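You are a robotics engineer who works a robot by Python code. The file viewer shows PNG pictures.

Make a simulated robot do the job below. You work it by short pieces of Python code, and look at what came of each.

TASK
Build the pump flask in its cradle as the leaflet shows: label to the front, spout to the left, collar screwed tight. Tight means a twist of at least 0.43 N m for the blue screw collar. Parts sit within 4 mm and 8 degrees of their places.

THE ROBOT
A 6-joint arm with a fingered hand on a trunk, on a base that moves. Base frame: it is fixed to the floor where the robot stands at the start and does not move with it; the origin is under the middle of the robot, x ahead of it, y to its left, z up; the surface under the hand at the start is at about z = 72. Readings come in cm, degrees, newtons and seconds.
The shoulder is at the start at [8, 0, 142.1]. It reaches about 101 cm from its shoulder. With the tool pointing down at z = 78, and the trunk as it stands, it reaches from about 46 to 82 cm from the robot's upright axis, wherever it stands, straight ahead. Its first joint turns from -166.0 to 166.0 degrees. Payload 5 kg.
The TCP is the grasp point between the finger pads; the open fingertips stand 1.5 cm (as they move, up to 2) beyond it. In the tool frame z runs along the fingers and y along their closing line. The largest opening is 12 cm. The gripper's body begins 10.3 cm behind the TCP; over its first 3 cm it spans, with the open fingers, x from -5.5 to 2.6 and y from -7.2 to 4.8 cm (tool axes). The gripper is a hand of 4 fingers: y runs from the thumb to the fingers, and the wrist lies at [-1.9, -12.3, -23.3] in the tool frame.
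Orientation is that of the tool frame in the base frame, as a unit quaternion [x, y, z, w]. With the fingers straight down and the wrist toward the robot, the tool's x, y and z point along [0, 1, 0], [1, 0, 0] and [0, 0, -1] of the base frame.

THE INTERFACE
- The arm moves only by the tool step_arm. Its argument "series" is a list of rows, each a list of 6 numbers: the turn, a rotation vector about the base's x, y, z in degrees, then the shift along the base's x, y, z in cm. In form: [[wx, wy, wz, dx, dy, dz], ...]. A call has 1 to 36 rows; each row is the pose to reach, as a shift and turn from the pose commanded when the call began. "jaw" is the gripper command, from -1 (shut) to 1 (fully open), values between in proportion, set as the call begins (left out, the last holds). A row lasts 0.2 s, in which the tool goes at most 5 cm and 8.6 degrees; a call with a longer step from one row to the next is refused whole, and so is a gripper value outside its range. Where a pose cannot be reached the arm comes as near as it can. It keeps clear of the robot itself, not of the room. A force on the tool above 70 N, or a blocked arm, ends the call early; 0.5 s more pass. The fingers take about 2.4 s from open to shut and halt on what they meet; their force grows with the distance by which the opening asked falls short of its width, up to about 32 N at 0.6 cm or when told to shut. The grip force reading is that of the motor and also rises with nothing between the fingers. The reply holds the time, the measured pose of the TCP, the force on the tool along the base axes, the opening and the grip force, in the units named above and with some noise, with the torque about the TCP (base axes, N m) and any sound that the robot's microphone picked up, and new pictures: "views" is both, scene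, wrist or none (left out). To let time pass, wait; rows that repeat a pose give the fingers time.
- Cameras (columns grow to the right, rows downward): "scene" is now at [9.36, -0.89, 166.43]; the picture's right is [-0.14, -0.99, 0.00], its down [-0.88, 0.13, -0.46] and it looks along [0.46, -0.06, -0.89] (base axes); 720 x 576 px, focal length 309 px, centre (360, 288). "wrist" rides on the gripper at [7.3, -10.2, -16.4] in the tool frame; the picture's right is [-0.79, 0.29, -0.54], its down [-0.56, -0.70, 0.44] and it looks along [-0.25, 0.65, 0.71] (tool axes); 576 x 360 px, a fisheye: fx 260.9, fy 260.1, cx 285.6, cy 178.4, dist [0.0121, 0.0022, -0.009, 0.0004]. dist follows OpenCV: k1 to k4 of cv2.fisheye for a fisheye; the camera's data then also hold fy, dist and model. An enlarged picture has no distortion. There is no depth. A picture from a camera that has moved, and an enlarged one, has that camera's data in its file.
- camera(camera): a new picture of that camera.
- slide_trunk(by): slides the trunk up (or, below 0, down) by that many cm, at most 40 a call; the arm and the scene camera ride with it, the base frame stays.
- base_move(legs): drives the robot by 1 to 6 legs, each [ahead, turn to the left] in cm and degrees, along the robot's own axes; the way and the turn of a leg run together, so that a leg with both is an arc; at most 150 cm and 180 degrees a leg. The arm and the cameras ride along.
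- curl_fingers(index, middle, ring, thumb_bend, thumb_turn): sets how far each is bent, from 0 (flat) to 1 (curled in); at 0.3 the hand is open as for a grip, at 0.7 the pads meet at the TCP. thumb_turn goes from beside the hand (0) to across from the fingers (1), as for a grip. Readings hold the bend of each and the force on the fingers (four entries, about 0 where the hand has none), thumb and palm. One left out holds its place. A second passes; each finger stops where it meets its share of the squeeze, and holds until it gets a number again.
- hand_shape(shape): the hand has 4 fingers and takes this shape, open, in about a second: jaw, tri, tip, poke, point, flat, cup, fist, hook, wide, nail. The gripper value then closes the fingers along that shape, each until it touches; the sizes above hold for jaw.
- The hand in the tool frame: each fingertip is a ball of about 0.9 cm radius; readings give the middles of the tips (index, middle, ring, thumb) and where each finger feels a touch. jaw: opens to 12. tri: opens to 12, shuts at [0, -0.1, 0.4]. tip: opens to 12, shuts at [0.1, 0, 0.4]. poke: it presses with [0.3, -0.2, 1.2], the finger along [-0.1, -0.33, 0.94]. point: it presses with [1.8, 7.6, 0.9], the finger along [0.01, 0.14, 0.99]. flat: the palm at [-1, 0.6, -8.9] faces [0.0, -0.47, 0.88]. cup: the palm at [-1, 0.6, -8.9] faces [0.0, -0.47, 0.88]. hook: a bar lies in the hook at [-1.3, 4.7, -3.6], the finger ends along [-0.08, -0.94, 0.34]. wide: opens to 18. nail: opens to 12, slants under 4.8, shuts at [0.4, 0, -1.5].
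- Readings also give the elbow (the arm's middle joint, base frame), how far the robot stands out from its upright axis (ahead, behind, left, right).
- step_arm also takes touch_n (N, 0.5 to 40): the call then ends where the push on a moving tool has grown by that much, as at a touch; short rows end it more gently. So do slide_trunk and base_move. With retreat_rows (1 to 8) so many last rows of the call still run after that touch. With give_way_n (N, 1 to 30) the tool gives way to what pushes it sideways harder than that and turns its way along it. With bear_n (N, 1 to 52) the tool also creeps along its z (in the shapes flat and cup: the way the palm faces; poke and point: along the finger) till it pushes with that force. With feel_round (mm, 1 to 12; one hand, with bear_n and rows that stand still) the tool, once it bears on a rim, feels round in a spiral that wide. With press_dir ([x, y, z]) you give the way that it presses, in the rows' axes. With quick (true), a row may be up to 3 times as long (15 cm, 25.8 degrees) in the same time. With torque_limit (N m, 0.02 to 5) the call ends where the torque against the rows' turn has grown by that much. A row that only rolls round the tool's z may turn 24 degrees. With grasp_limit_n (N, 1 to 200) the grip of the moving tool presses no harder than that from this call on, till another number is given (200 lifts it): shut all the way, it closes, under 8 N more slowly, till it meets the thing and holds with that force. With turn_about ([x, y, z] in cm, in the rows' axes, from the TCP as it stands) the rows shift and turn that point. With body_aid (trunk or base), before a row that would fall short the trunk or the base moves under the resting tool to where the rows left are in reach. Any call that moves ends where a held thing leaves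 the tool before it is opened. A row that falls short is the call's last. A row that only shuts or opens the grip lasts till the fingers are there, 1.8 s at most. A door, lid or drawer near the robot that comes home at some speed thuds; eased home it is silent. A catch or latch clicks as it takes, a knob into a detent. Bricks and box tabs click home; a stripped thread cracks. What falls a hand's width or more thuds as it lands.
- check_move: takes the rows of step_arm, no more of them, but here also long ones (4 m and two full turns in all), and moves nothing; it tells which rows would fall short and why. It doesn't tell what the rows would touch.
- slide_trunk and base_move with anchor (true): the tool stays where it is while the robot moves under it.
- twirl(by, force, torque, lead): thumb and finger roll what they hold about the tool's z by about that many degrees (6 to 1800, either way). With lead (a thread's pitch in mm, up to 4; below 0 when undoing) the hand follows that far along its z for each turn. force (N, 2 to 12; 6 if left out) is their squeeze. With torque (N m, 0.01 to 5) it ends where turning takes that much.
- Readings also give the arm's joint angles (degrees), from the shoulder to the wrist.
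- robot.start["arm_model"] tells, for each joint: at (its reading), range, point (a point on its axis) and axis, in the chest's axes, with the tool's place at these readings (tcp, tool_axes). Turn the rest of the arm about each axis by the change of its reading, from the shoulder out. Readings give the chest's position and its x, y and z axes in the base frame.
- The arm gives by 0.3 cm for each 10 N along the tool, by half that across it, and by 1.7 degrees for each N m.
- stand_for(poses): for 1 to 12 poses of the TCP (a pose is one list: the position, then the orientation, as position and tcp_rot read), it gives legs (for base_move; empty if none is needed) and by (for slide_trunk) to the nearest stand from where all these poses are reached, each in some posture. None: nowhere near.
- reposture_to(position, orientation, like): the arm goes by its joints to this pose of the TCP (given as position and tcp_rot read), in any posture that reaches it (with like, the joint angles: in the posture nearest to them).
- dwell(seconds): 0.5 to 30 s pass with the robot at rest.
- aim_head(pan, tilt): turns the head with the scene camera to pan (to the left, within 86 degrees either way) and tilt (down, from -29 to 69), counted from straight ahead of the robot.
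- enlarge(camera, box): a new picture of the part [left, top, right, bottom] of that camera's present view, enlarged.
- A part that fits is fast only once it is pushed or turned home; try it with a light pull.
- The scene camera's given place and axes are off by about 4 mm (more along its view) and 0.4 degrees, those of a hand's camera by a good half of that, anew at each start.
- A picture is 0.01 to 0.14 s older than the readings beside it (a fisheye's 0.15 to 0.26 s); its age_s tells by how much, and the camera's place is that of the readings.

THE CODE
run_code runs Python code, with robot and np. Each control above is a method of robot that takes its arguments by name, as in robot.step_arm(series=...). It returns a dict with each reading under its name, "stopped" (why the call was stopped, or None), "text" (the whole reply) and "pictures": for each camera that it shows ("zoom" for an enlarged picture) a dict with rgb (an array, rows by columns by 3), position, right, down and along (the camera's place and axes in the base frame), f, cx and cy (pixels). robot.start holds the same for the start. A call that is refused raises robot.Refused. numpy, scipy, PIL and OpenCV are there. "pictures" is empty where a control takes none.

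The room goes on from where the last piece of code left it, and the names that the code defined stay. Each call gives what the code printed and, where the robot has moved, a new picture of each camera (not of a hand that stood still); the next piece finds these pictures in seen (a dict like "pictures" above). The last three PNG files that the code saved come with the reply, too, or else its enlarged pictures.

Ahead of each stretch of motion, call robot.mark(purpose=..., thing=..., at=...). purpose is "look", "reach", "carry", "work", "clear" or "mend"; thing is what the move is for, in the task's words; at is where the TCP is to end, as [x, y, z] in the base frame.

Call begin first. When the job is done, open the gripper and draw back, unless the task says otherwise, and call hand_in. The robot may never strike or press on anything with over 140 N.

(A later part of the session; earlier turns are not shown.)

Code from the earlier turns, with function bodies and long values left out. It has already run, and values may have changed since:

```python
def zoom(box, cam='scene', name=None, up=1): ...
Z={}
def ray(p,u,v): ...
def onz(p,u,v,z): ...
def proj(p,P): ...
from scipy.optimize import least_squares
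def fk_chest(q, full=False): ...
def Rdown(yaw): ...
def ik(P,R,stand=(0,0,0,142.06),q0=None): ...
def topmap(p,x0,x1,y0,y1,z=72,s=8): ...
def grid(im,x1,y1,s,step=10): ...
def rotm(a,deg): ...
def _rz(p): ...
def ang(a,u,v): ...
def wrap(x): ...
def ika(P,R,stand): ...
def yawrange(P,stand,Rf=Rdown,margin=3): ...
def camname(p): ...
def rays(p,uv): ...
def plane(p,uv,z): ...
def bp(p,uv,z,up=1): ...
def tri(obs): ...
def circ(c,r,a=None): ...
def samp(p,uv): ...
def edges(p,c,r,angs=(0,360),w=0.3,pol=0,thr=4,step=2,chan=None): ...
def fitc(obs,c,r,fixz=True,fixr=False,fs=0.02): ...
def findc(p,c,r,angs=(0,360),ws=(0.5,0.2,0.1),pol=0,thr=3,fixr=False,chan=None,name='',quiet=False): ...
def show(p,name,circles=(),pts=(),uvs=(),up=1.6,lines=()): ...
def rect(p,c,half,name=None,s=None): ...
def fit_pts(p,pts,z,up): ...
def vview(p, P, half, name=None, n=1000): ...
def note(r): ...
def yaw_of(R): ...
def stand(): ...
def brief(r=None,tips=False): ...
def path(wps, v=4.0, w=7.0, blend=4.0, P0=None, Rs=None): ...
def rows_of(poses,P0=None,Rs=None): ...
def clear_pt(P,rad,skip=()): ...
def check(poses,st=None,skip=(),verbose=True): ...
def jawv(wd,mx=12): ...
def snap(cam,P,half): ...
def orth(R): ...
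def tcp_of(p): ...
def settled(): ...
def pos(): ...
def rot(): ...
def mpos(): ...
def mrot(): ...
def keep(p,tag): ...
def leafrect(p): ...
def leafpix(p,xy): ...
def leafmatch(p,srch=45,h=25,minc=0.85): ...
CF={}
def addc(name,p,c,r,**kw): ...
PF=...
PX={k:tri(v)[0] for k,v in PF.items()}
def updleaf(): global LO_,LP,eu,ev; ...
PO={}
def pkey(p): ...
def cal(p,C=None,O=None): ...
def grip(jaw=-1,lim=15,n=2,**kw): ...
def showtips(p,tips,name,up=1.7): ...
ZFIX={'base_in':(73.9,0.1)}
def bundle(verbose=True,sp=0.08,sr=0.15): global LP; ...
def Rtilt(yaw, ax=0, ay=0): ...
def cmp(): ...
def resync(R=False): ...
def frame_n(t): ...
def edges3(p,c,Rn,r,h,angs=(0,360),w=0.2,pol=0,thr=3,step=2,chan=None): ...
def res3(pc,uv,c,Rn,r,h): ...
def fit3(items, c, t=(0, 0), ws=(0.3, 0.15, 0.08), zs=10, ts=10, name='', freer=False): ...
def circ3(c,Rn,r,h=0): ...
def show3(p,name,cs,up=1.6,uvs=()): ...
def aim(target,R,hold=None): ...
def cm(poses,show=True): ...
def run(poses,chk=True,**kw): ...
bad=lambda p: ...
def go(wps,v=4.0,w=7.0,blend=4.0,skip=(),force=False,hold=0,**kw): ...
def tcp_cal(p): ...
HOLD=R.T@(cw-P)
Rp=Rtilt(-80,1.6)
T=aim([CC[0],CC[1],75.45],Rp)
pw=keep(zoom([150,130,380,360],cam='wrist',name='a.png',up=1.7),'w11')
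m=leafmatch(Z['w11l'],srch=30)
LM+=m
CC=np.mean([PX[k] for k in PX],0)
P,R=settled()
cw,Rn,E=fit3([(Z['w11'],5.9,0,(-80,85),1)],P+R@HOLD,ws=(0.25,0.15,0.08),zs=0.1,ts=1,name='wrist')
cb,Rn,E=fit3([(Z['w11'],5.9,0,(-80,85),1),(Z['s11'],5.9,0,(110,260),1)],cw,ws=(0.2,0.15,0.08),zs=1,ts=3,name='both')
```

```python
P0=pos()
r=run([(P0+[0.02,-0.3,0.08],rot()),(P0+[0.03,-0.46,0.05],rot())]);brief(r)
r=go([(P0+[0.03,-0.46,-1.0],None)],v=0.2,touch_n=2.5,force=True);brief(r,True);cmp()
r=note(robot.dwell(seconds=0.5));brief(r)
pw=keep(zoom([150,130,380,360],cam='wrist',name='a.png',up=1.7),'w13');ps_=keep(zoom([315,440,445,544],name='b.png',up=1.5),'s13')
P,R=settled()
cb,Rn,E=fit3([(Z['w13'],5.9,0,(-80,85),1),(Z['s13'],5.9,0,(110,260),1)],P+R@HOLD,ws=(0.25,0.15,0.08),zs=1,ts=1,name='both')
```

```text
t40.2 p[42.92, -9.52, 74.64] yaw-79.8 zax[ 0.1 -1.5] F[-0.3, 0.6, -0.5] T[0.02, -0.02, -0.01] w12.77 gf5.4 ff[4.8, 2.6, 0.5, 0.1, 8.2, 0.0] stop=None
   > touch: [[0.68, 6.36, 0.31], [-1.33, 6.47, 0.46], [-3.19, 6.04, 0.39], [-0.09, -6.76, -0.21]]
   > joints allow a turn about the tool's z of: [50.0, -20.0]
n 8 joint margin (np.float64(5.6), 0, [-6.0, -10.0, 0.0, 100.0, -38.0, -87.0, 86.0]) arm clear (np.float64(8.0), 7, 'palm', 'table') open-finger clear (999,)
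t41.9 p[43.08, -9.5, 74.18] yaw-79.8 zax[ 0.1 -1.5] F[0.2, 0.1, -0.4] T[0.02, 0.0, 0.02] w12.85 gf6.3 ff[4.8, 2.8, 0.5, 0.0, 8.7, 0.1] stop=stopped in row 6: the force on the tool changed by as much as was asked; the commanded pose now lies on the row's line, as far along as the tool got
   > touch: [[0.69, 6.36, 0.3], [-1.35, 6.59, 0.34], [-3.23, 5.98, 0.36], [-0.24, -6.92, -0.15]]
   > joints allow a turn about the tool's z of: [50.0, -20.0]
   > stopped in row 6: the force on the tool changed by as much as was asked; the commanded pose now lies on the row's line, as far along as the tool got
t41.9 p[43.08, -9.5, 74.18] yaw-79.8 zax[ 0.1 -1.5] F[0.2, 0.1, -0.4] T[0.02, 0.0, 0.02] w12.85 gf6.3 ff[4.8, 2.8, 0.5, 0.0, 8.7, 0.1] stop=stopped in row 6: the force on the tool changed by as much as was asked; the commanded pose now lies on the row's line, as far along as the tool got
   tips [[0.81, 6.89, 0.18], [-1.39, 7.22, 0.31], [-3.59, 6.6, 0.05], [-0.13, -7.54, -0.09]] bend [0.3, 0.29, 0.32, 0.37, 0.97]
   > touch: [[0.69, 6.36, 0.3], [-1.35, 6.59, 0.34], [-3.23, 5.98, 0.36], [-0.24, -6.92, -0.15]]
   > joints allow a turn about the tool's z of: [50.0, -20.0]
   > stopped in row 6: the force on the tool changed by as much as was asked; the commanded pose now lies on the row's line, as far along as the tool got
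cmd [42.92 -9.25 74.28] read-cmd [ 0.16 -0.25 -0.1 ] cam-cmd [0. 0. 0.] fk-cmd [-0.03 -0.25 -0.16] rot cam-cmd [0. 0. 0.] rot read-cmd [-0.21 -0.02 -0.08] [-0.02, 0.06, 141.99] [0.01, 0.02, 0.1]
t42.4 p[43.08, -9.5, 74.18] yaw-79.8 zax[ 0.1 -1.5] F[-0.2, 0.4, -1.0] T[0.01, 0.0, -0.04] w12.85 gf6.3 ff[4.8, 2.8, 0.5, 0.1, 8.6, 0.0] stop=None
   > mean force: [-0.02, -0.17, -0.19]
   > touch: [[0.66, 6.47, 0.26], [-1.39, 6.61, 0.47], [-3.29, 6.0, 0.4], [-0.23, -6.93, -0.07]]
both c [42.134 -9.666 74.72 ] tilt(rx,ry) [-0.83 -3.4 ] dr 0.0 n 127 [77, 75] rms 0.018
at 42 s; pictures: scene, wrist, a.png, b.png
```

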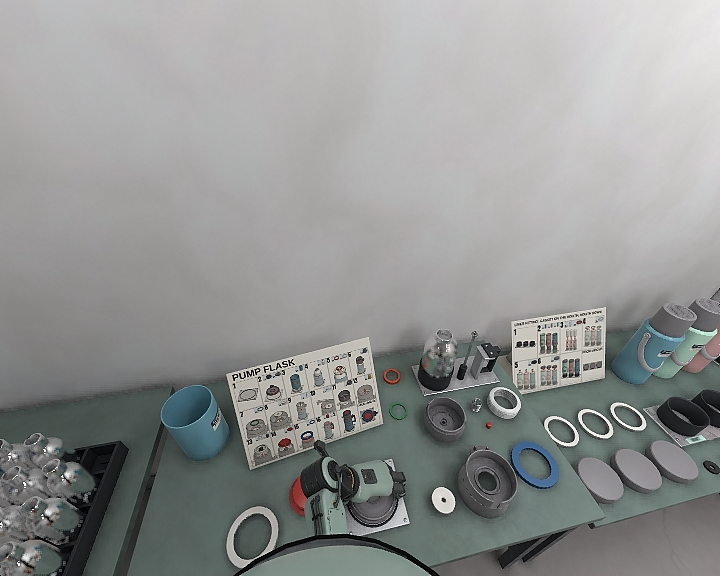

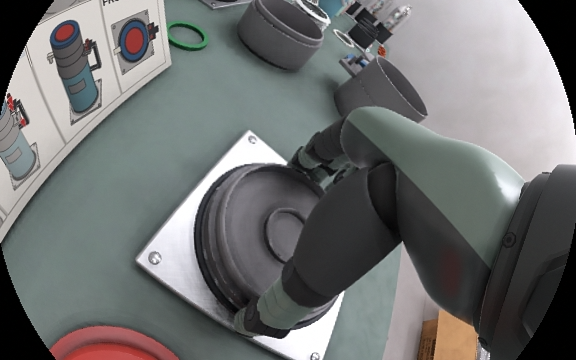

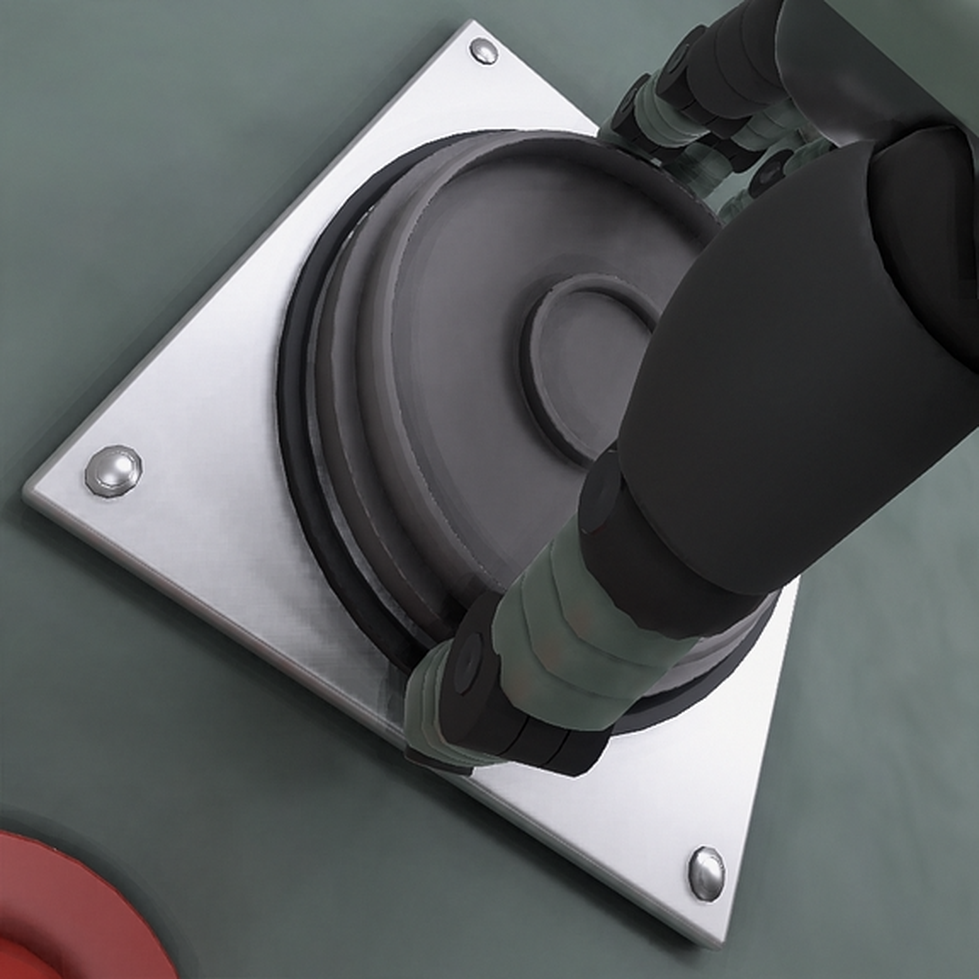

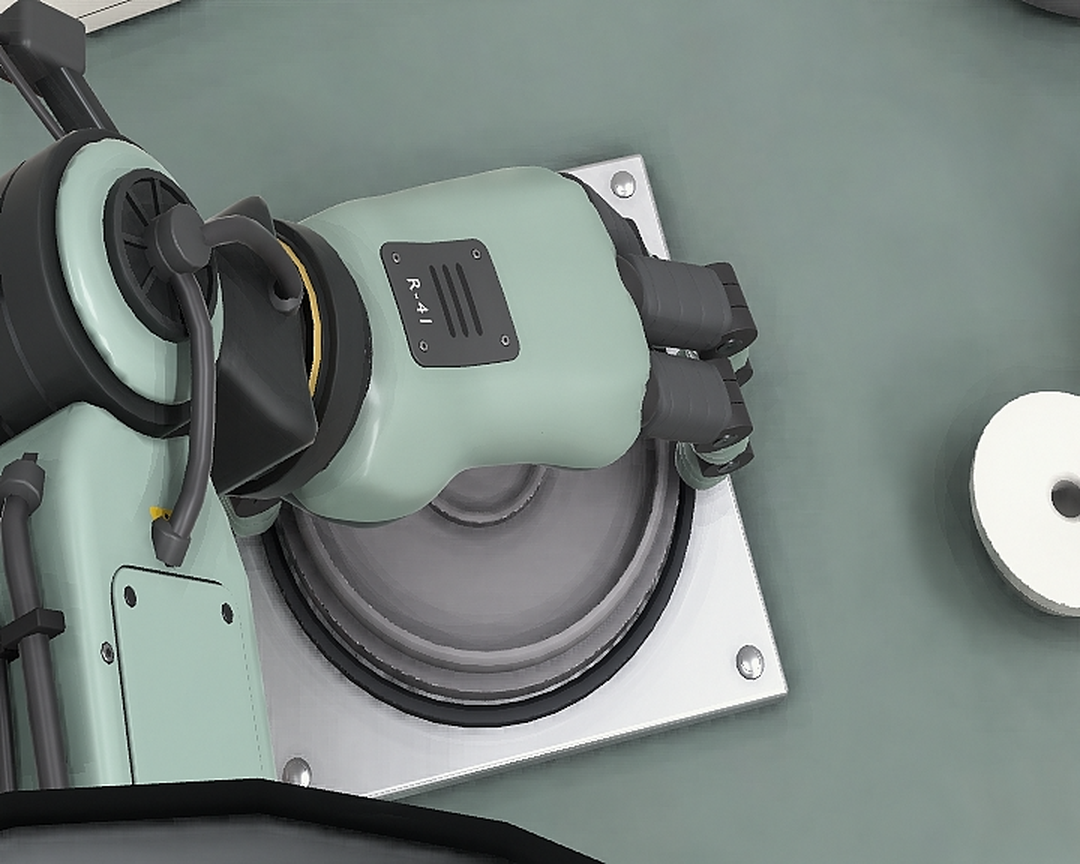

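```python
for z in (74.9,75.1):
    findc(Z['s13'],(42.1,-9.65,z),5.9,pol=1,angs=(110,260),ws=(0.2,0.1),fixr=True)
findc(Z['s11'],(42.05,-9.05,75.3),5.9,pol=1,angs=(110,260),ws=(0.2,0.1),fixr=True)
def reloc(p,obs,sp=0.15,sr=0.15,verbose=True):
    k=pkey(p)
    def f(o):
        B=cal(p,O={k:o});out=[o[:3]/sp,o[3:]/sr]
        for X,uv in obs:
            e=np.array(X)-B['position'];D=np.linalg.norm(e);out.append((e/D-rays(B,uv)[0])*D/0.02)
        return np.concatenate(out)
    s=least_squares(f,np.zeros(6));PO[k]=s.x
    if verbose: print('reloc',s.x.round(3),'cost',round(s.cost,2))
    return s.x
reloc(Z['w13'],[(PX['rFL'],np.array([113,471])/1.7),(PX['rFR'],np.array([483.5,51])/1.7),(PX['rNL'],np.array([706,873])/1.7)])
cw,Rn,E=fit3([(Z['w13'],5.9,0,(-80,85),1)],(42.1,-9.6,75.0),ws=(0.25,0.15,0.08),zs=0.3,ts=1,name='wrist')
cb,Rn,E=fit3([(Z['w13'],5.9,0,(-80,85),1),(Z['s13'],5.9,0,(110,260),1)],cw,ws=(0.25,0.15,0.08),zs=1,ts=1,name='both')
```

```text
c [42.011 -9.618 74.9  ] r 5.9 n 71 / 75 rms 0.015
 c [41.96  -9.603 75.1  ] r 5.9 n 69 / 75 rms 0.016
 c [41.956 -9.021 75.3  ] r 5.9 n 70 / 73 rms 0.016
reloc [-0.12  -0.109 -0.062 -0.105 -0.05  -0.068] cost 1.34
wrist c [42.035 -9.565 75.178] tilt(rx,ry) [ 0.51 -0.05] dr 0.0 n 69 [77] rms 0.015
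both c [42.03  -9.622 74.997] tilt(rx,ry) [ 0.16 -1.84] dr 0.0 n 139 [76, 75] rms 0.018
at 42 s; pictures: none, as the robot has not moved
```

```python
conv=vview(Z['wbase'],[27.5,32.3,73],3.2,'a.png',n=800)
c,r_=fit_pts(Z['shellS'],[(0,0),(1,0),(0,1)],91,1)
print(tri([(Z['shellS'],proj(cal(Z['shellS']),(64.6,39.3,91))[0]),(Z['shell'],proj(cal(Z['shell']),(64.6,39.3,91))[0])]))
cS,Rn,E=fit3([(Z['shellS'],6.7,0,(0,360),0),(Z['shell'],6.7,0,(0,360),0)],(64.6,39.3,91),ws=(0.8,0.4,0.15,0.08),freer=True,ts=0.01,name='shell')
show3(Z['shellS'],'b.png',[circ3(cS,Rn,6.65),circ((cS[0],cS[1],72.05),6.65)],uvs=[E[0]]);show3(Z['shell'],'c.png',[circ3(cS,Rn,6.65),circ((cS[0],cS[1],72.05),6.65)],uvs=[E[1]])
for st in [(0,0,0,142),(-8,0,0,142),(-12,0,0,142),(0,0,0,150)]:
    print(st,'pad',yawrange((27.5,32.3,73),st,margin=2),'cradle74',yawrange((42,-9.5,74.5),st,margin=2),'shell',yawrange((64.6,39.3,90),st,margin=2),'cradle91',yawrange((42,-9.5,91),st,margin=2),'cradle95',yawrange((42,-9.5,95),st,margin=2))
```

```text
vview px/cm 125.0 angle from vertical 24.0 dist 43.6
(array([64.6, 39.3, 91. ]), [0.0, 0.0])
shell c [64.637 39.358 90.882] tilt(rx,ry) [-0.  0.] dr -0.278 n 264 [167, 175] rms 0.021
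(0, 0, 0, 142) pad [(-180, -170), (-60, 10), (90, 180)] cradle74 [(-120, -80), (30, 100)] shell [(-60, 110)] cradle91 [(-80, -60), (10, 50)] cradle95 [(-70, -50), (0, 40)]
(-8, 0, 0, 142) pad [(-180, -150), (-90, 180)] cradle74 [(-140, 130)] shell [(-30, 70)] cradle91 [(-80, 60)] cradle95 [(-70, 50)]
(-12, 0, 0, 142) pad [(-180, -150), (-110, 180)] cradle74 [(-170, 150)] shell [(-10, 50)] cradle91 [(-90, 70)] cradle95 [(-80, 60)]
(0, 0, 0, 150) pad [(-180, -140), (-100, 30), (70, 180)] cradle74 [(-170, -70), (20, 150)] shell [(-40, 90)] cradle91 [(-100, -80), (30, 70)] cradle95 [(-90, -70), (20, 60)]
at 42 s; pictures: a.png, b.png, c.png
```

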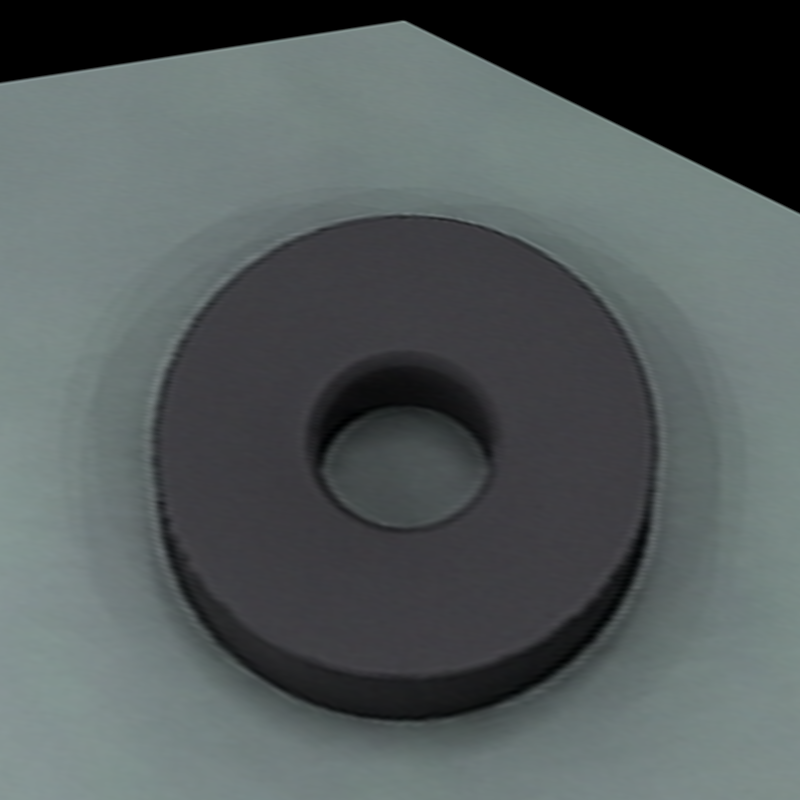

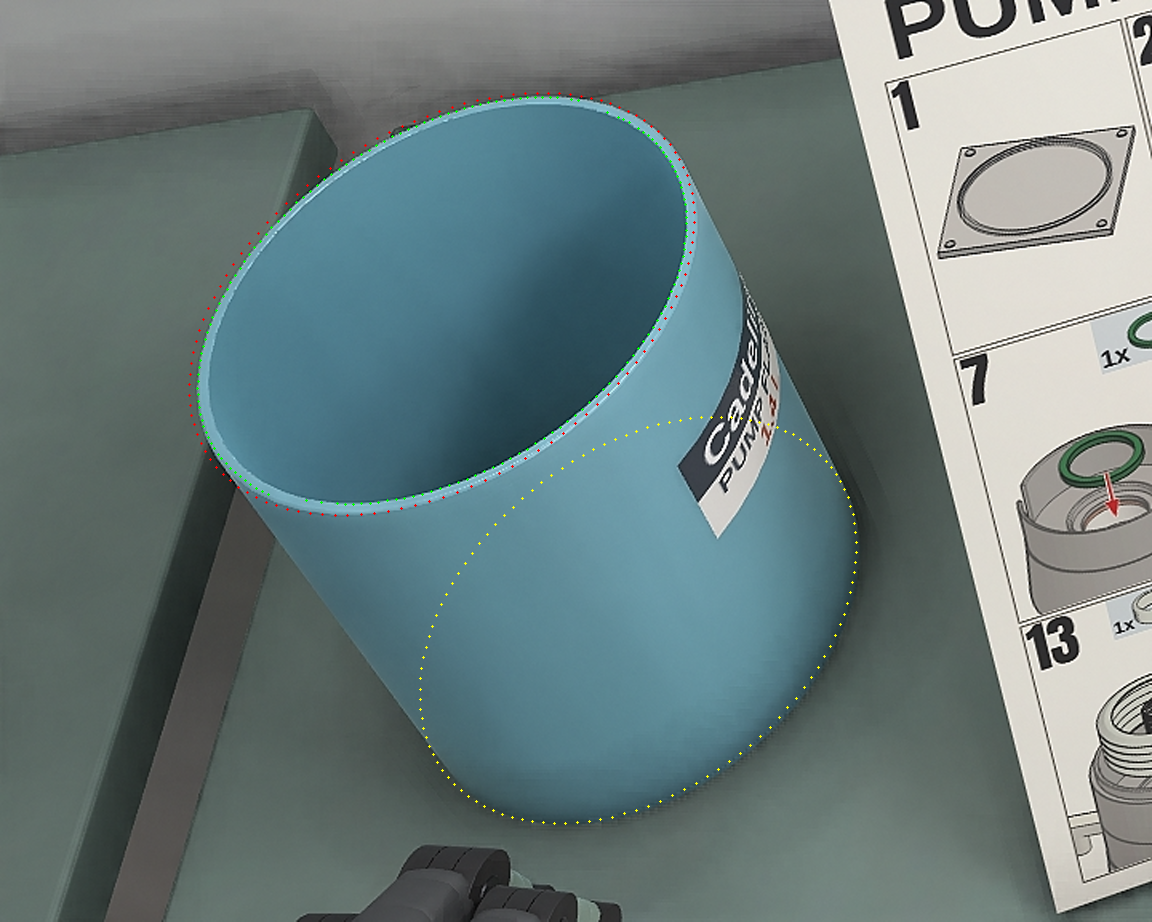

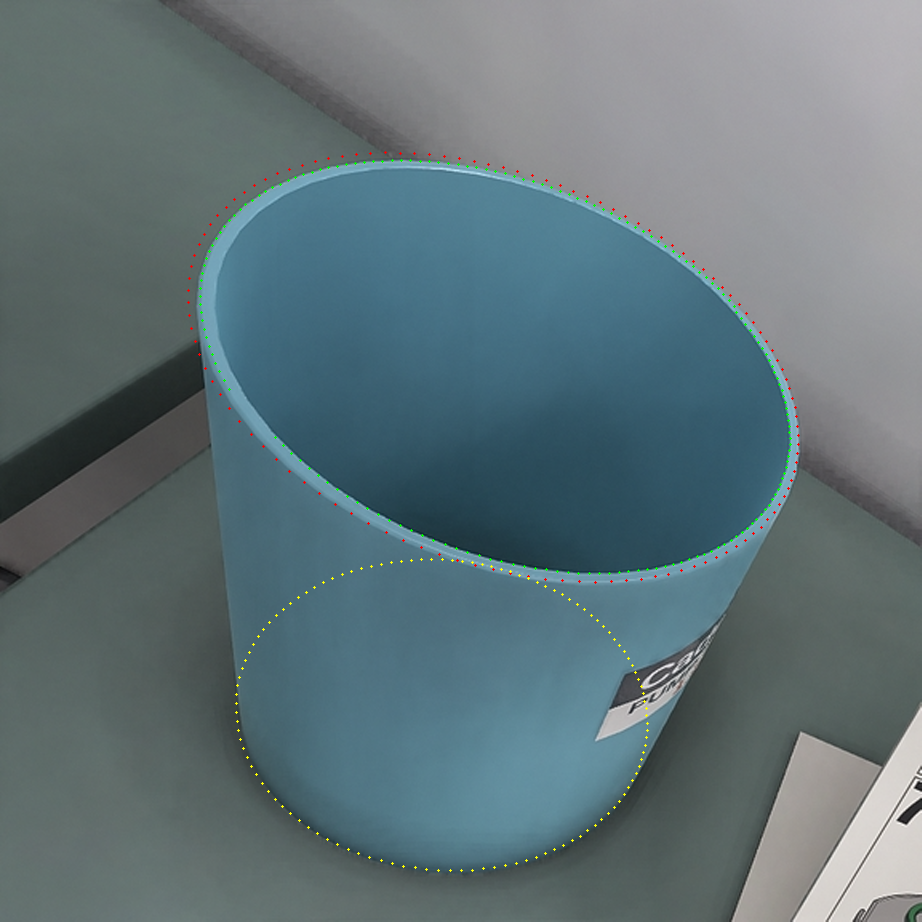

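```python
resync(True)
robot.mark(purpose='clear',thing='base disc',at=(pos()+[0,0,7]).tolist())
r=run([(pos(),rot())]*2,jaw=jawv(14.8,18));brief(r)
r=go([(pos()+[0,0,7],Rdown(-80))],v=3,force=True,hold=1)
ps_=keep(zoom([315,440,445,544],name='b.png',up=1.5),'s14')
findc(ps_,(42.06,-9.52,74.55),5.9,pol=1,angs=(120,240),ws=(0.3,0.1),fixr=True)
pw=keep(zoom([150,150,380,360],cam='wrist',name='a.png',up=1.7),'w14')
cb,Rn,E=fit3([(pw,5.9,0,(-90,130),1)],(42.06,-9.52,74.55),ws=(0.3,0.15,0.08),zs=1,ts=3,name='wrist')
```

```text
t43.9 p[43.08, -9.51, 74.17] yaw-79.8 zax[ 0.1 -1.5] F[1.2, 0.0, 0.5] T[0.03, 0.01, -0.01] w14.87 gf0.0 ff[0.1, 0.0, 0.1, 0.0, 0.0, 0.0] stop=None
   > mean force: [0.03, 0.11, 0.03]
   > joints allow a turn about the tool's z of: [50.0, -20.0]
n 5 joint margin (np.float64(5.5), 1, [-5.0, -10.0, 0.0, 105.0, -38.0, -91.0, 83.0]) arm clear (np.float64(9.7), 0, 'palm', 'table') open-finger clear (999,)
t45.4 p[42.99, -9.59, 81.21] yaw-80.0 zax[0.1 0. ] F[-1.0, -0.8, 1.0] T[-0.02, 0.02, 0.03] w14.88 gf0.1 ff[0.0, 0.1, 0.0, 0.0, 0.0, 0.1] stop=None
   > joints allow a turn about the tool's z of: [30.0, -20.0]
 c [42.052 -9.566 74.55 ] r 5.9 n 60 / 60 rms 0.008
wrist c [41.959 -9.236 74.673] tilt(rx,ry) [0.49 0.09] dr -0.0 n 105 [105] rms 0.01
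at 45 s; pictures: scene, wrist, b.png, a.png
```

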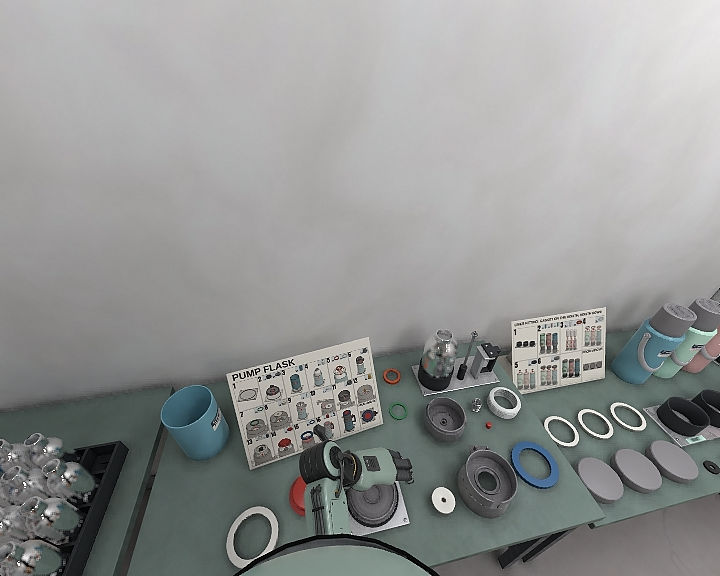

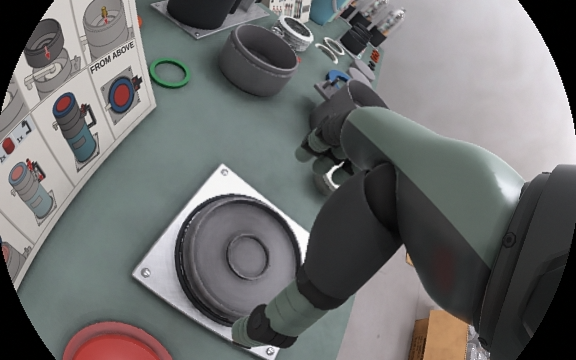

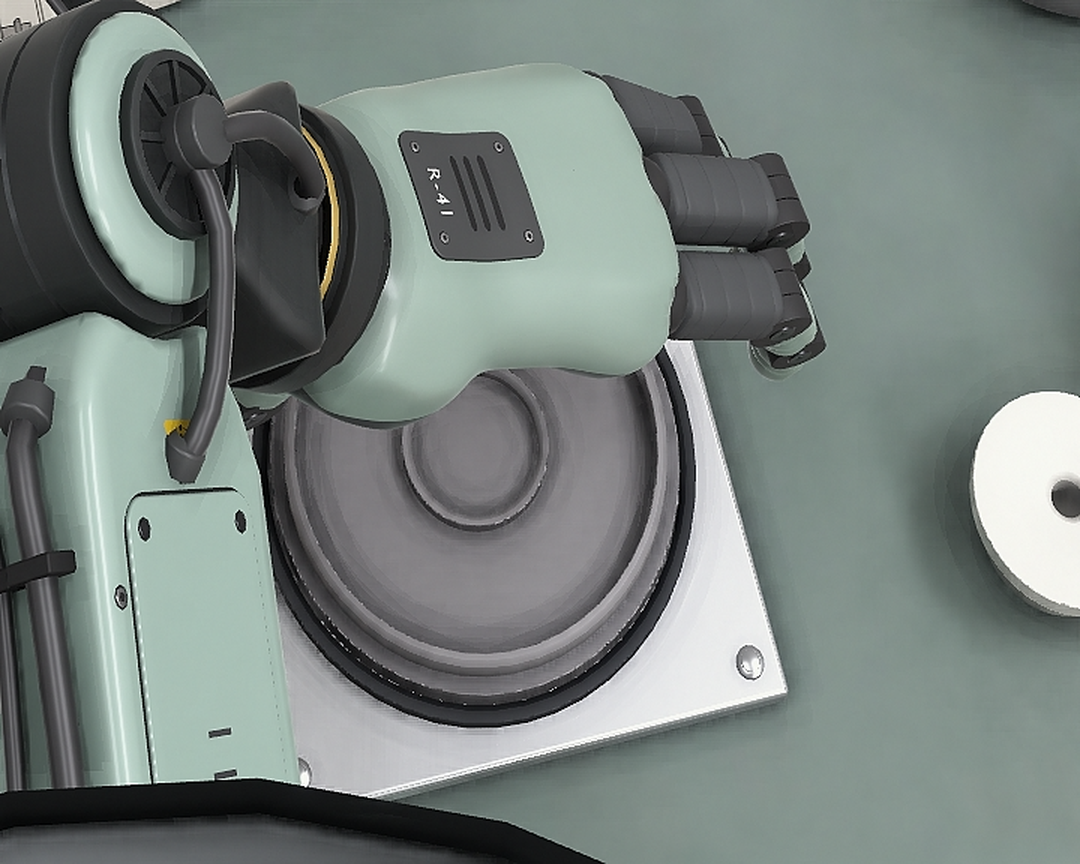

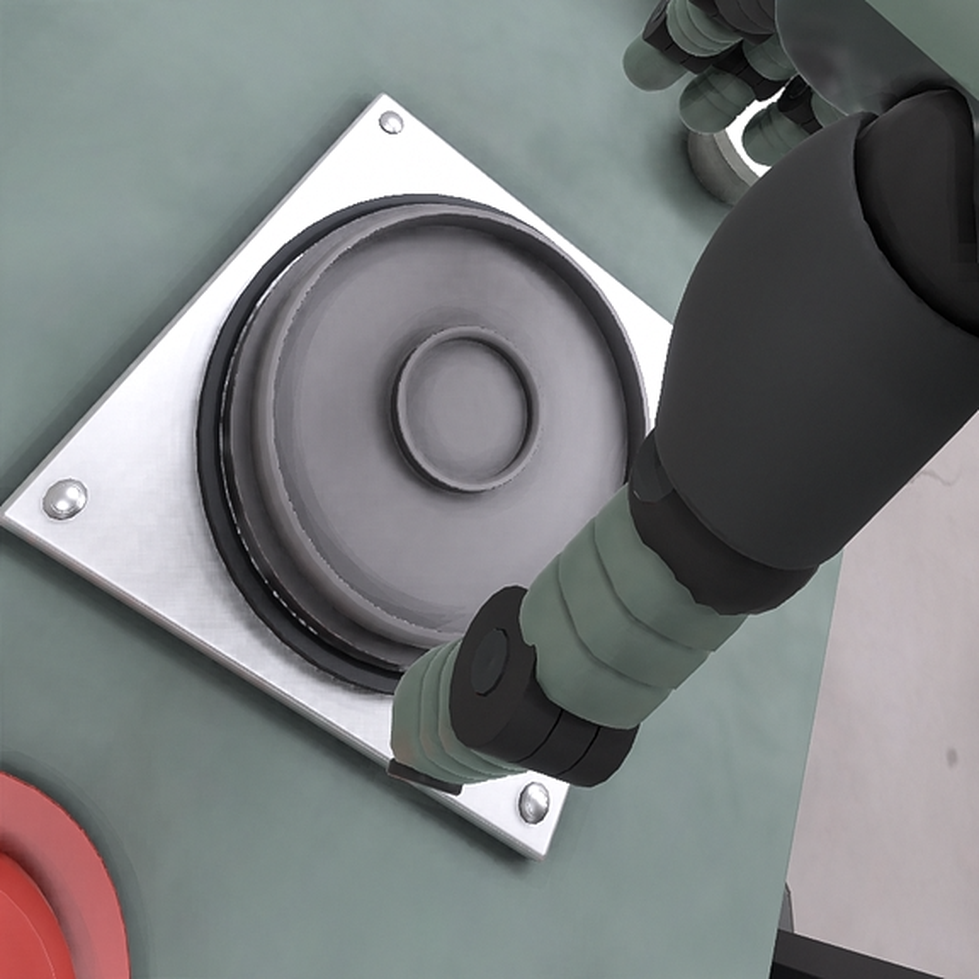

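```python
cP,rP,uv=findc(Z['wbase'],(27.5,32.2,73.05),2.0,pol=1,angs=(100,260),ws=(0.4,0.15,0.08),name='pad')
def base(legs,**kw):
    r=note(robot.base_move(legs=legs,**kw));resync(True);brief(r);print(r['robot x, y, heading'],r['chest position']);return r
def trunk(by,**kw):
    r=note(robot.slide_trunk(by=by,**kw));resync(True);brief(r);print('chest',r['chest position']);return r
def shape(s):
    r=note(robot.hand_shape(shape=s));brief(r,True);return r
robot.mark(purpose='reach',thing='black pad',at=[cP[0],cP[1],73.4])
base([[-9,0]]);shape('tri')
T=np.array([cP[0],cP[1],77.0])
r=go([([36,10,82],-45),(T+[1,-2,3.5],-12),(T,-10)],jaw=jawv(6.0),hold=3,grasp_limit_n=200);brief(r,True);cmp()
pw=keep(snap('wrist',cP,5),'w15');show(pw,'a.png',[(cP,2.0)])
ps_=keep(snap('scene',CC,12),'s15');show(ps_,'b.png',[((42.05,-9.57,74.55),5.9)],pts=list(PX.values()))
```

```text
pad c [27.901 32.279 73.05 ] r 2.019 n 80 / 80 rms 0.003
t46.6 p[34.05, -9.51, 81.0] yaw-79.9 zax[0.1 0. ] F[0.7, 0.0, -0.2] T[0.01, 0.02, -0.03] w14.88 gf0.0 ff[0.0, 0.0, 0.0, 0.1, 0.1, 0.0] stop=None
[-8.79, -0.02, 0.1] [-8.9, -0.01, 142.08]
t47.5 p[33.8, -9.54, 81.17] yaw-80.0 zax[0.1 0. ] F[-0.4, 0.1, -0.5] T[-0.03, 0.01, 0.0] w11.28 gf0.1 ff[0.0, 0.0, 0.1, 0.1, 0.0, 0.1] stop=None
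   tips [[1.15, 6.8, 0.4], [-1.13, 7.03, 0.36], [-3.35, -0.87, -6.06], [0.06, -7.0, 0.2]] bend [0.31, 0.3, 0.92, 0.33, 0.97]
n 14 joint margin (np.float64(4.5), 1, [-12.0, -11.0, 0.0, 113.0, -37.0, -96.0, 78.0]) arm clear (np.float64(11.5), 13, 'palm', 'table') open-finger clear (np.float64(4.2), 2, 'spout')
t51.1 p[27.77, 32.16, 76.98] yaw-10.0 zax[0.2 0.1] F[0.3, -0.6, 0.7] T[-0.02, 0.02, -0.01] w5.94 gf0.0 ff[0.1, 0.0, 0.0, 0.1, 0.0, 0.1] stop=None
   > mean force: [0.05, 0.05, -0.37]
   > joints allow a turn about the tool's z of: [60.0, -190.0]
t51.1 p[27.77, 32.16, 76.98] yaw-10.0 zax[0.2 0.1] F[0.3, -0.6, 0.7] T[-0.02, 0.02, -0.01] w5.94 gf0.0 ff[0.1, 0.0, 0.0, 0.1, 0.0, 0.1] stop=None
   tips [[1.1, 3.9, 0.49], [-1.11, 3.88, 0.53], [-3.31, -0.81, -6.43], [0.01, -4.03, 0.26]] bend [0.5, 0.5, 0.95, 0.5, 1.0]
   > mean force: [0.05, 0.05, -0.37]
   > joints allow a turn about the tool's z of: [60.0, -190.0]
cmd [27.9  32.28 77.  ] read-cmd [-0.13 -0.12 -0.02] cam-cmd [-0.29 -0.35  0.01] fk-cmd [-0.08 -0.23 -0.1 ] rot cam-cmd [ 0.03 -0.08 -0.06] rot read-cmd [ 0.15 -0.18  0.02] [-9.06, 0.02, 142.11] [-8.79, -0.02, 0.1]
at 51 s; pictures: scene, wrist, a.png, b.png
```

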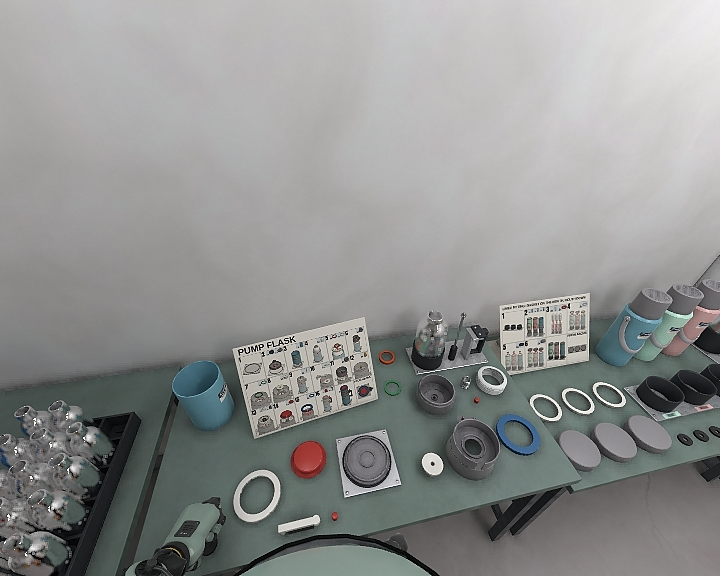

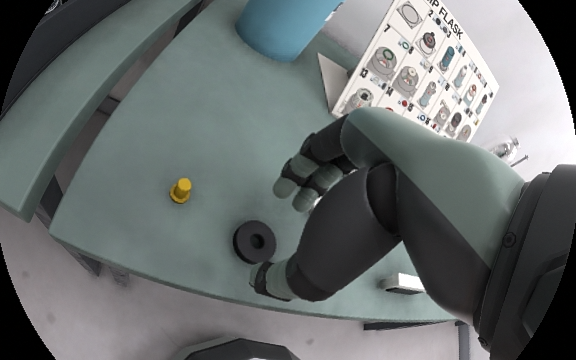

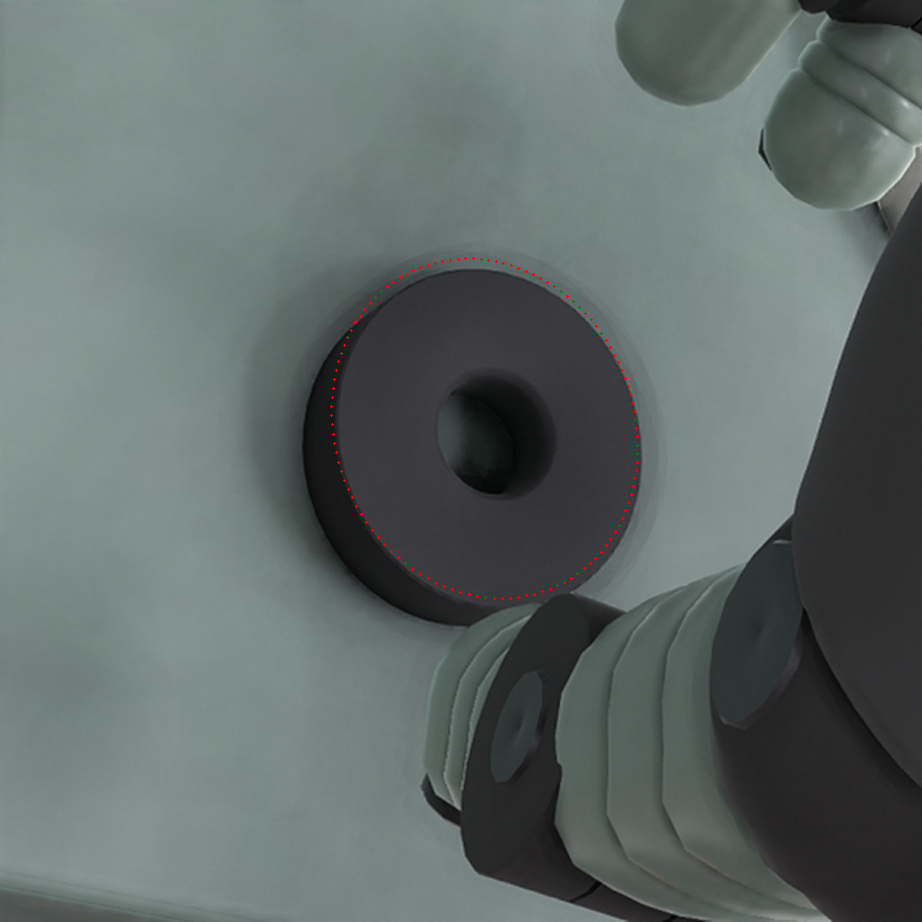

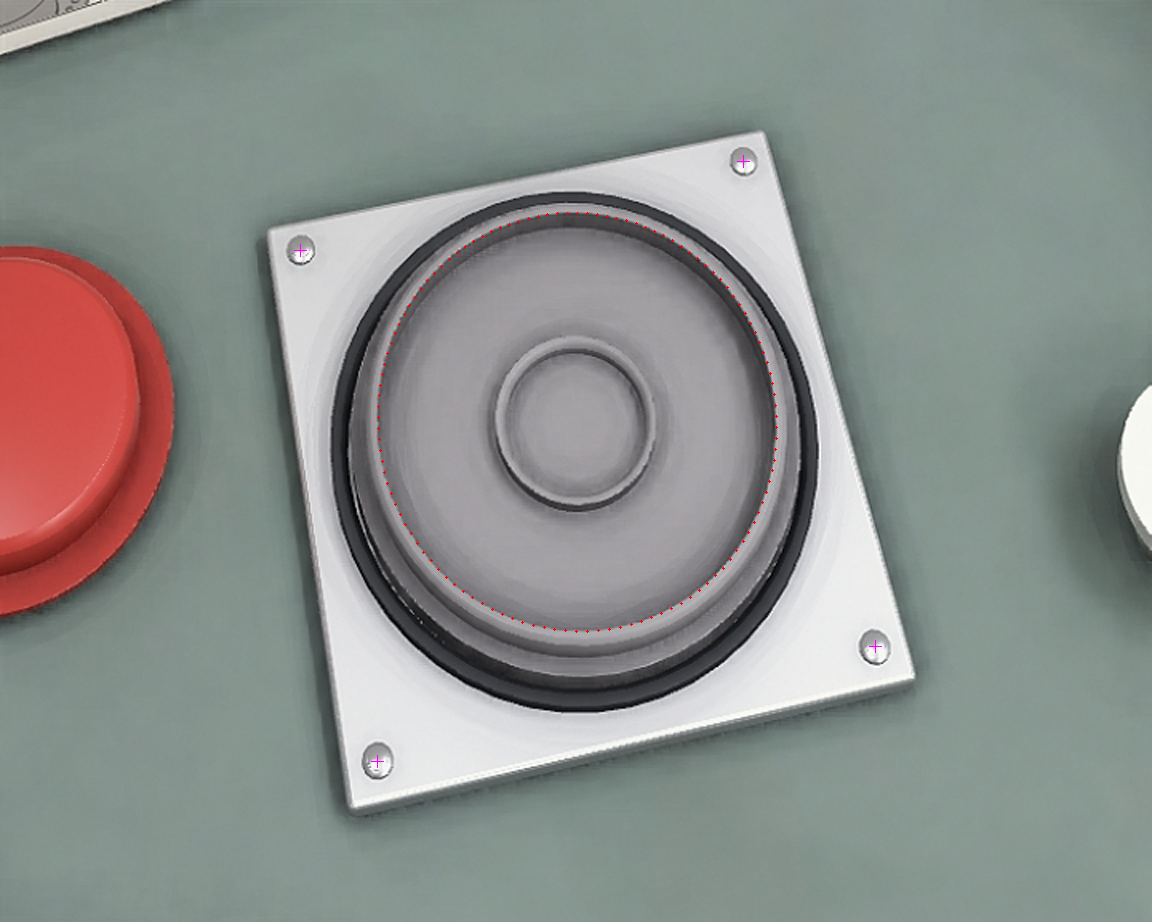

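```python
resync()
cP,rP,uv=findc(Z['w15'],(27.85,32.27,73.1),2.0,pol=1,angs=(-130,40),ws=(0.3,0.15,0.08),name='pad top')
cP2,rP2,uv=findc(Z['w15'],(cP[0],cP[1],72.05),2.0,pol=1,angs=(60,170),ws=(0.3,0.15,0.08),name='pad bottom',fixr=True)
keep(snap('wrist',(29.9,40,73),2.5),'valveW');keep(snap('scene',(29,5,73),9),'spoutS')
Rg=Rtilt(-10,1.2)
T=np.array([cP[0],cP[1],74.0])+Rg@np.array([0,0.05,0])
r=go([(T+[0,0,1.2],Rg),(T,Rg)],v=1.5,jaw=jawv(5.2))
r=go([(T+[0,0,-0.9],Rg)],v=0.25,touch_n=2);brief(r,True);cmp()
r=grip(lim=5,n=4)
```

```text
pad top c [27.769 32.225 73.1  ] r 1.999 n 85 / 85 rms 0.002
pad bottom c [27.812 32.184 72.05 ] r 2.0 n 55 / 55 rms 0.003
n 5 joint margin (np.float64(12.6), 0, [-64.0, -3.0, 0.0, 97.0, -36.0, -84.0, 74.0]) arm clear (np.float64(8.5), 4, 'palm', 'table') open-finger clear (np.float64(18.7), 0, 'spout')
t52.6 p[28.12, 32.29, 73.97] yaw-10.1 zax[ 1.3 -0.1] F[0.0, 0.3, -0.5] T[-0.04, 0.01, 0.0] w5.17 gf0.1 ff[0.1, 0.1, 0.1, 0.0, 0.0, 0.1] stop=None
   > joints allow a turn about the tool's z of: [110.0, -230.0]
n 6 joint margin (np.float64(13.1), 0, [-64.0, -2.0, 0.0, 92.0, -37.0, -80.0, 78.0]) arm clear (np.float64(7.6), 5, 'palm', 'table') open-finger clear (np.float64(18.9), 5, 'spout')
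t53.9 p[28.03, 32.37, 73.69] yaw-10.1 zax[ 1.3 -0.1] F[0.7, 0.7, 0.4] T[-0.04, -0.01, 0.03] w5.18 gf0.0 ff[0.1, 0.0, 0.0, 0.1, 0.4, 0.1] stop=stopped in row 4: the force on the tool changed by as much as was asked; the commanded pose now lies on the row's line, as far along as the tool got
   > touch: [-, -, -, [0.5, -4.04, 1.41]]
   > joints allow a turn about the tool's z of: [110.0, -230.0]
   > stopped in row 4: the force on the tool changed by as much as was asked; the commanded pose now lies on the row's line, as far along as the tool got
t53.9 p[28.03, 32.37, 73.69] yaw-10.1 zax[ 1.3 -0.1] F[0.7, 0.7, 0.4] T[-0.04, -0.01, 0.03] w5.18 gf0.0 ff[0.1, 0.0, 0.0, 0.1, 0.4, 0.1] stop=stopped in row 4: the force on the tool changed by as much as was asked; the commanded pose now lies on the row's line, as far along as the tool got
   tips [[1.16, 3.51, 0.5], [-1.15, 3.47, 0.36], [-3.31, -0.81, -6.43], [-0.08, -3.59, 0.31]] bend [0.52, 0.53, 0.95, 0.53, 1.0]
   > touch: [-, -, -, [0.5, -4.04, 1.41]]
   > joints allow a turn about the tool's z of: [110.0, -230.0]
   > stopped in row 4: the force on the tool changed by as much as was asked; the commanded pose now lies on the row's line, as far along as the tool got
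cmd [27.8  32.4  73.61] read-cmd [ 0.23 -0.03  0.08] cam-cmd [0. 0. 0.] fk-cmd [0.31 0.08 0.09] rot cam-cmd [0. 0. 0.] rot read-cmd [-0.02 -0.03 -0.13] [-9.06, 0.02, 142.11] [-8.79, -0.02, 0.1]
t55.8 p[27.95, 32.27, 73.58] yaw-10.1 zax[ 1.3 -0.1] F[1.0, 0.6, 1.1] T[-0.03, -0.03, -0.01] w3.44 gf3.2 ff[1.2, 2.3, 0.0, 0.0, 3.1, 0.0] stop=None
   tips [[1.08, 2.47, 0.41], [-1.08, 2.53, 0.46], [-3.31, -0.69, -7.18], [-0.01, -2.83, 0.34]] bend [0.59, 0.59, 0.99, 0.58, 1.0]
   > mean force: [-0.07, -0.01, 0.66]
   > touch: [[0.91, 1.72, 0.77], [-0.68, 1.91, 0.72], -, [-0.1, -1.96, 0.59]]
   > joints allow a turn about the tool's z of: [110.0, -230.0]
at 56 s; pictures: scene, wrist, 148_zoom.png, 150_zoom.png
```

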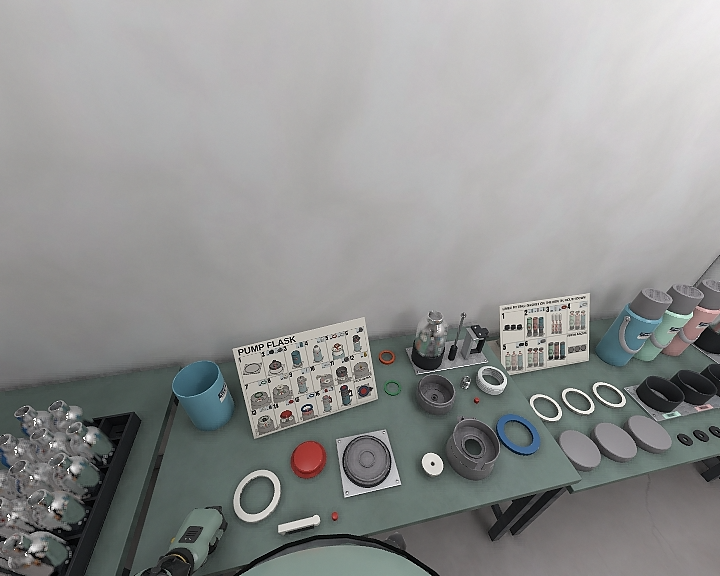

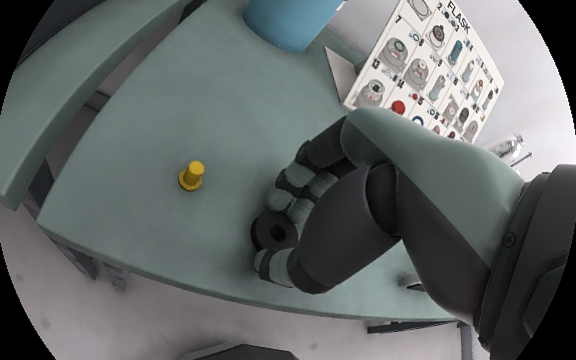

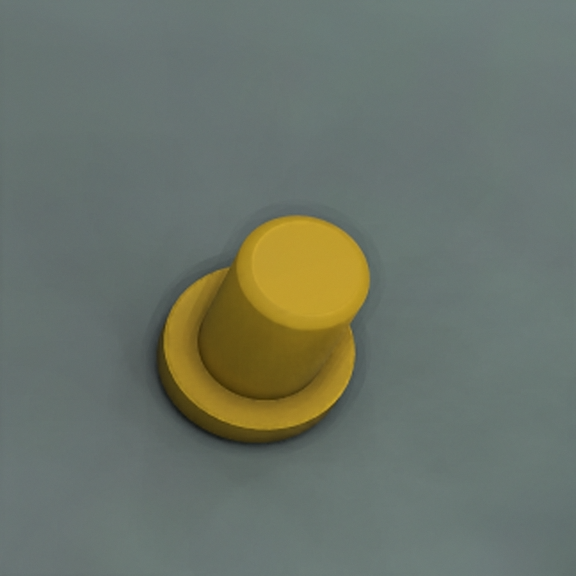

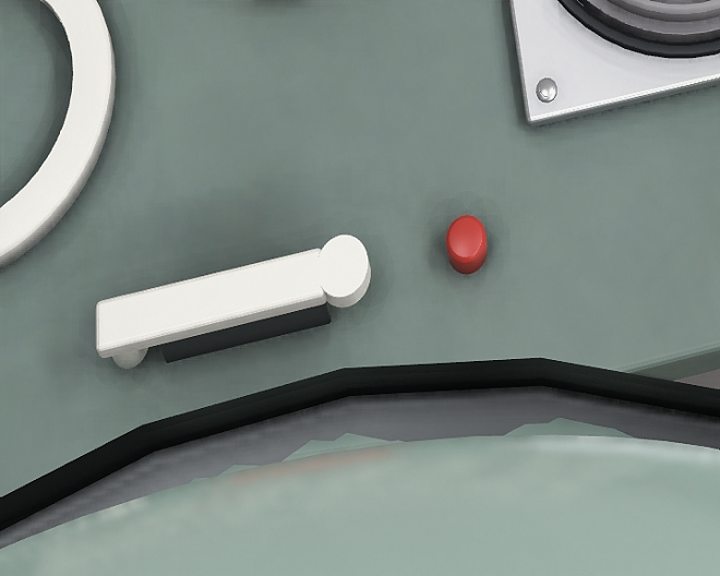

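```python
robot.mark(purpose='carry',thing='black pad',at=[42.05,-9.57,75.5])
ps=path([(pos()+[0,0,1.2],None)],v=0.6);r=run(ps+[ps[-1]]*3,grasp_limit_n=4);brief(r,True)
pw=keep(snap('wrist',pos()+[0,0,-0.8],4),'w16');P,R=tcp_of(pw)
cw,Rn,E=fit3([(pw,2.0,0,(20,130),0)],P+R@np.array([0,-0.15,0.55]),ws=(0.3,0.15,0.08),zs=0.2,ts=2,name='wrist');print(R.T@(cw-P))
show3(pw,'a.png',[circ3(cw,Rn,2.0),circ3(cw,Rn,2.0,-1.0),circ3(cw,Rn,0.65)])
```

```text
t57.5 p[28.07, 32.3, 74.95] yaw-10.1 zax[ 1.3 -0.1] F[-0.2, -0.7, 0.2] T[0.01, 0.02, 0.01] w3.4 gf2.9 ff[1.0, 1.6, 0.0, 0.1, 2.9, 0.1] stop=None
   tips [[1.08, 2.47, 0.41], [-1.08, 2.53, 0.46], [-3.29, -0.72, -7.34], [-0.01, -2.83, 0.34]] bend [0.59, 0.59, 0.99, 0.58, 1.0]
   > mean force: [-0.02, -0.19, -0.07]
   > touch: [[0.92, 1.72, 0.69], [-0.75, 1.98, 0.83], -, [-0.1, -2.04, 0.58]]
   > joints allow a turn about the tool's z of: [80.0, -230.0]
wrist c [28.071 32.276 74.309] tilt(rx,ry) [ 0.01 -0.45] dr 0.0 n 52 [55] rms 0.015
[0.11641036 0.01975941 0.53506048]
at 58 s; pictures: scene, wrist, a.png
```

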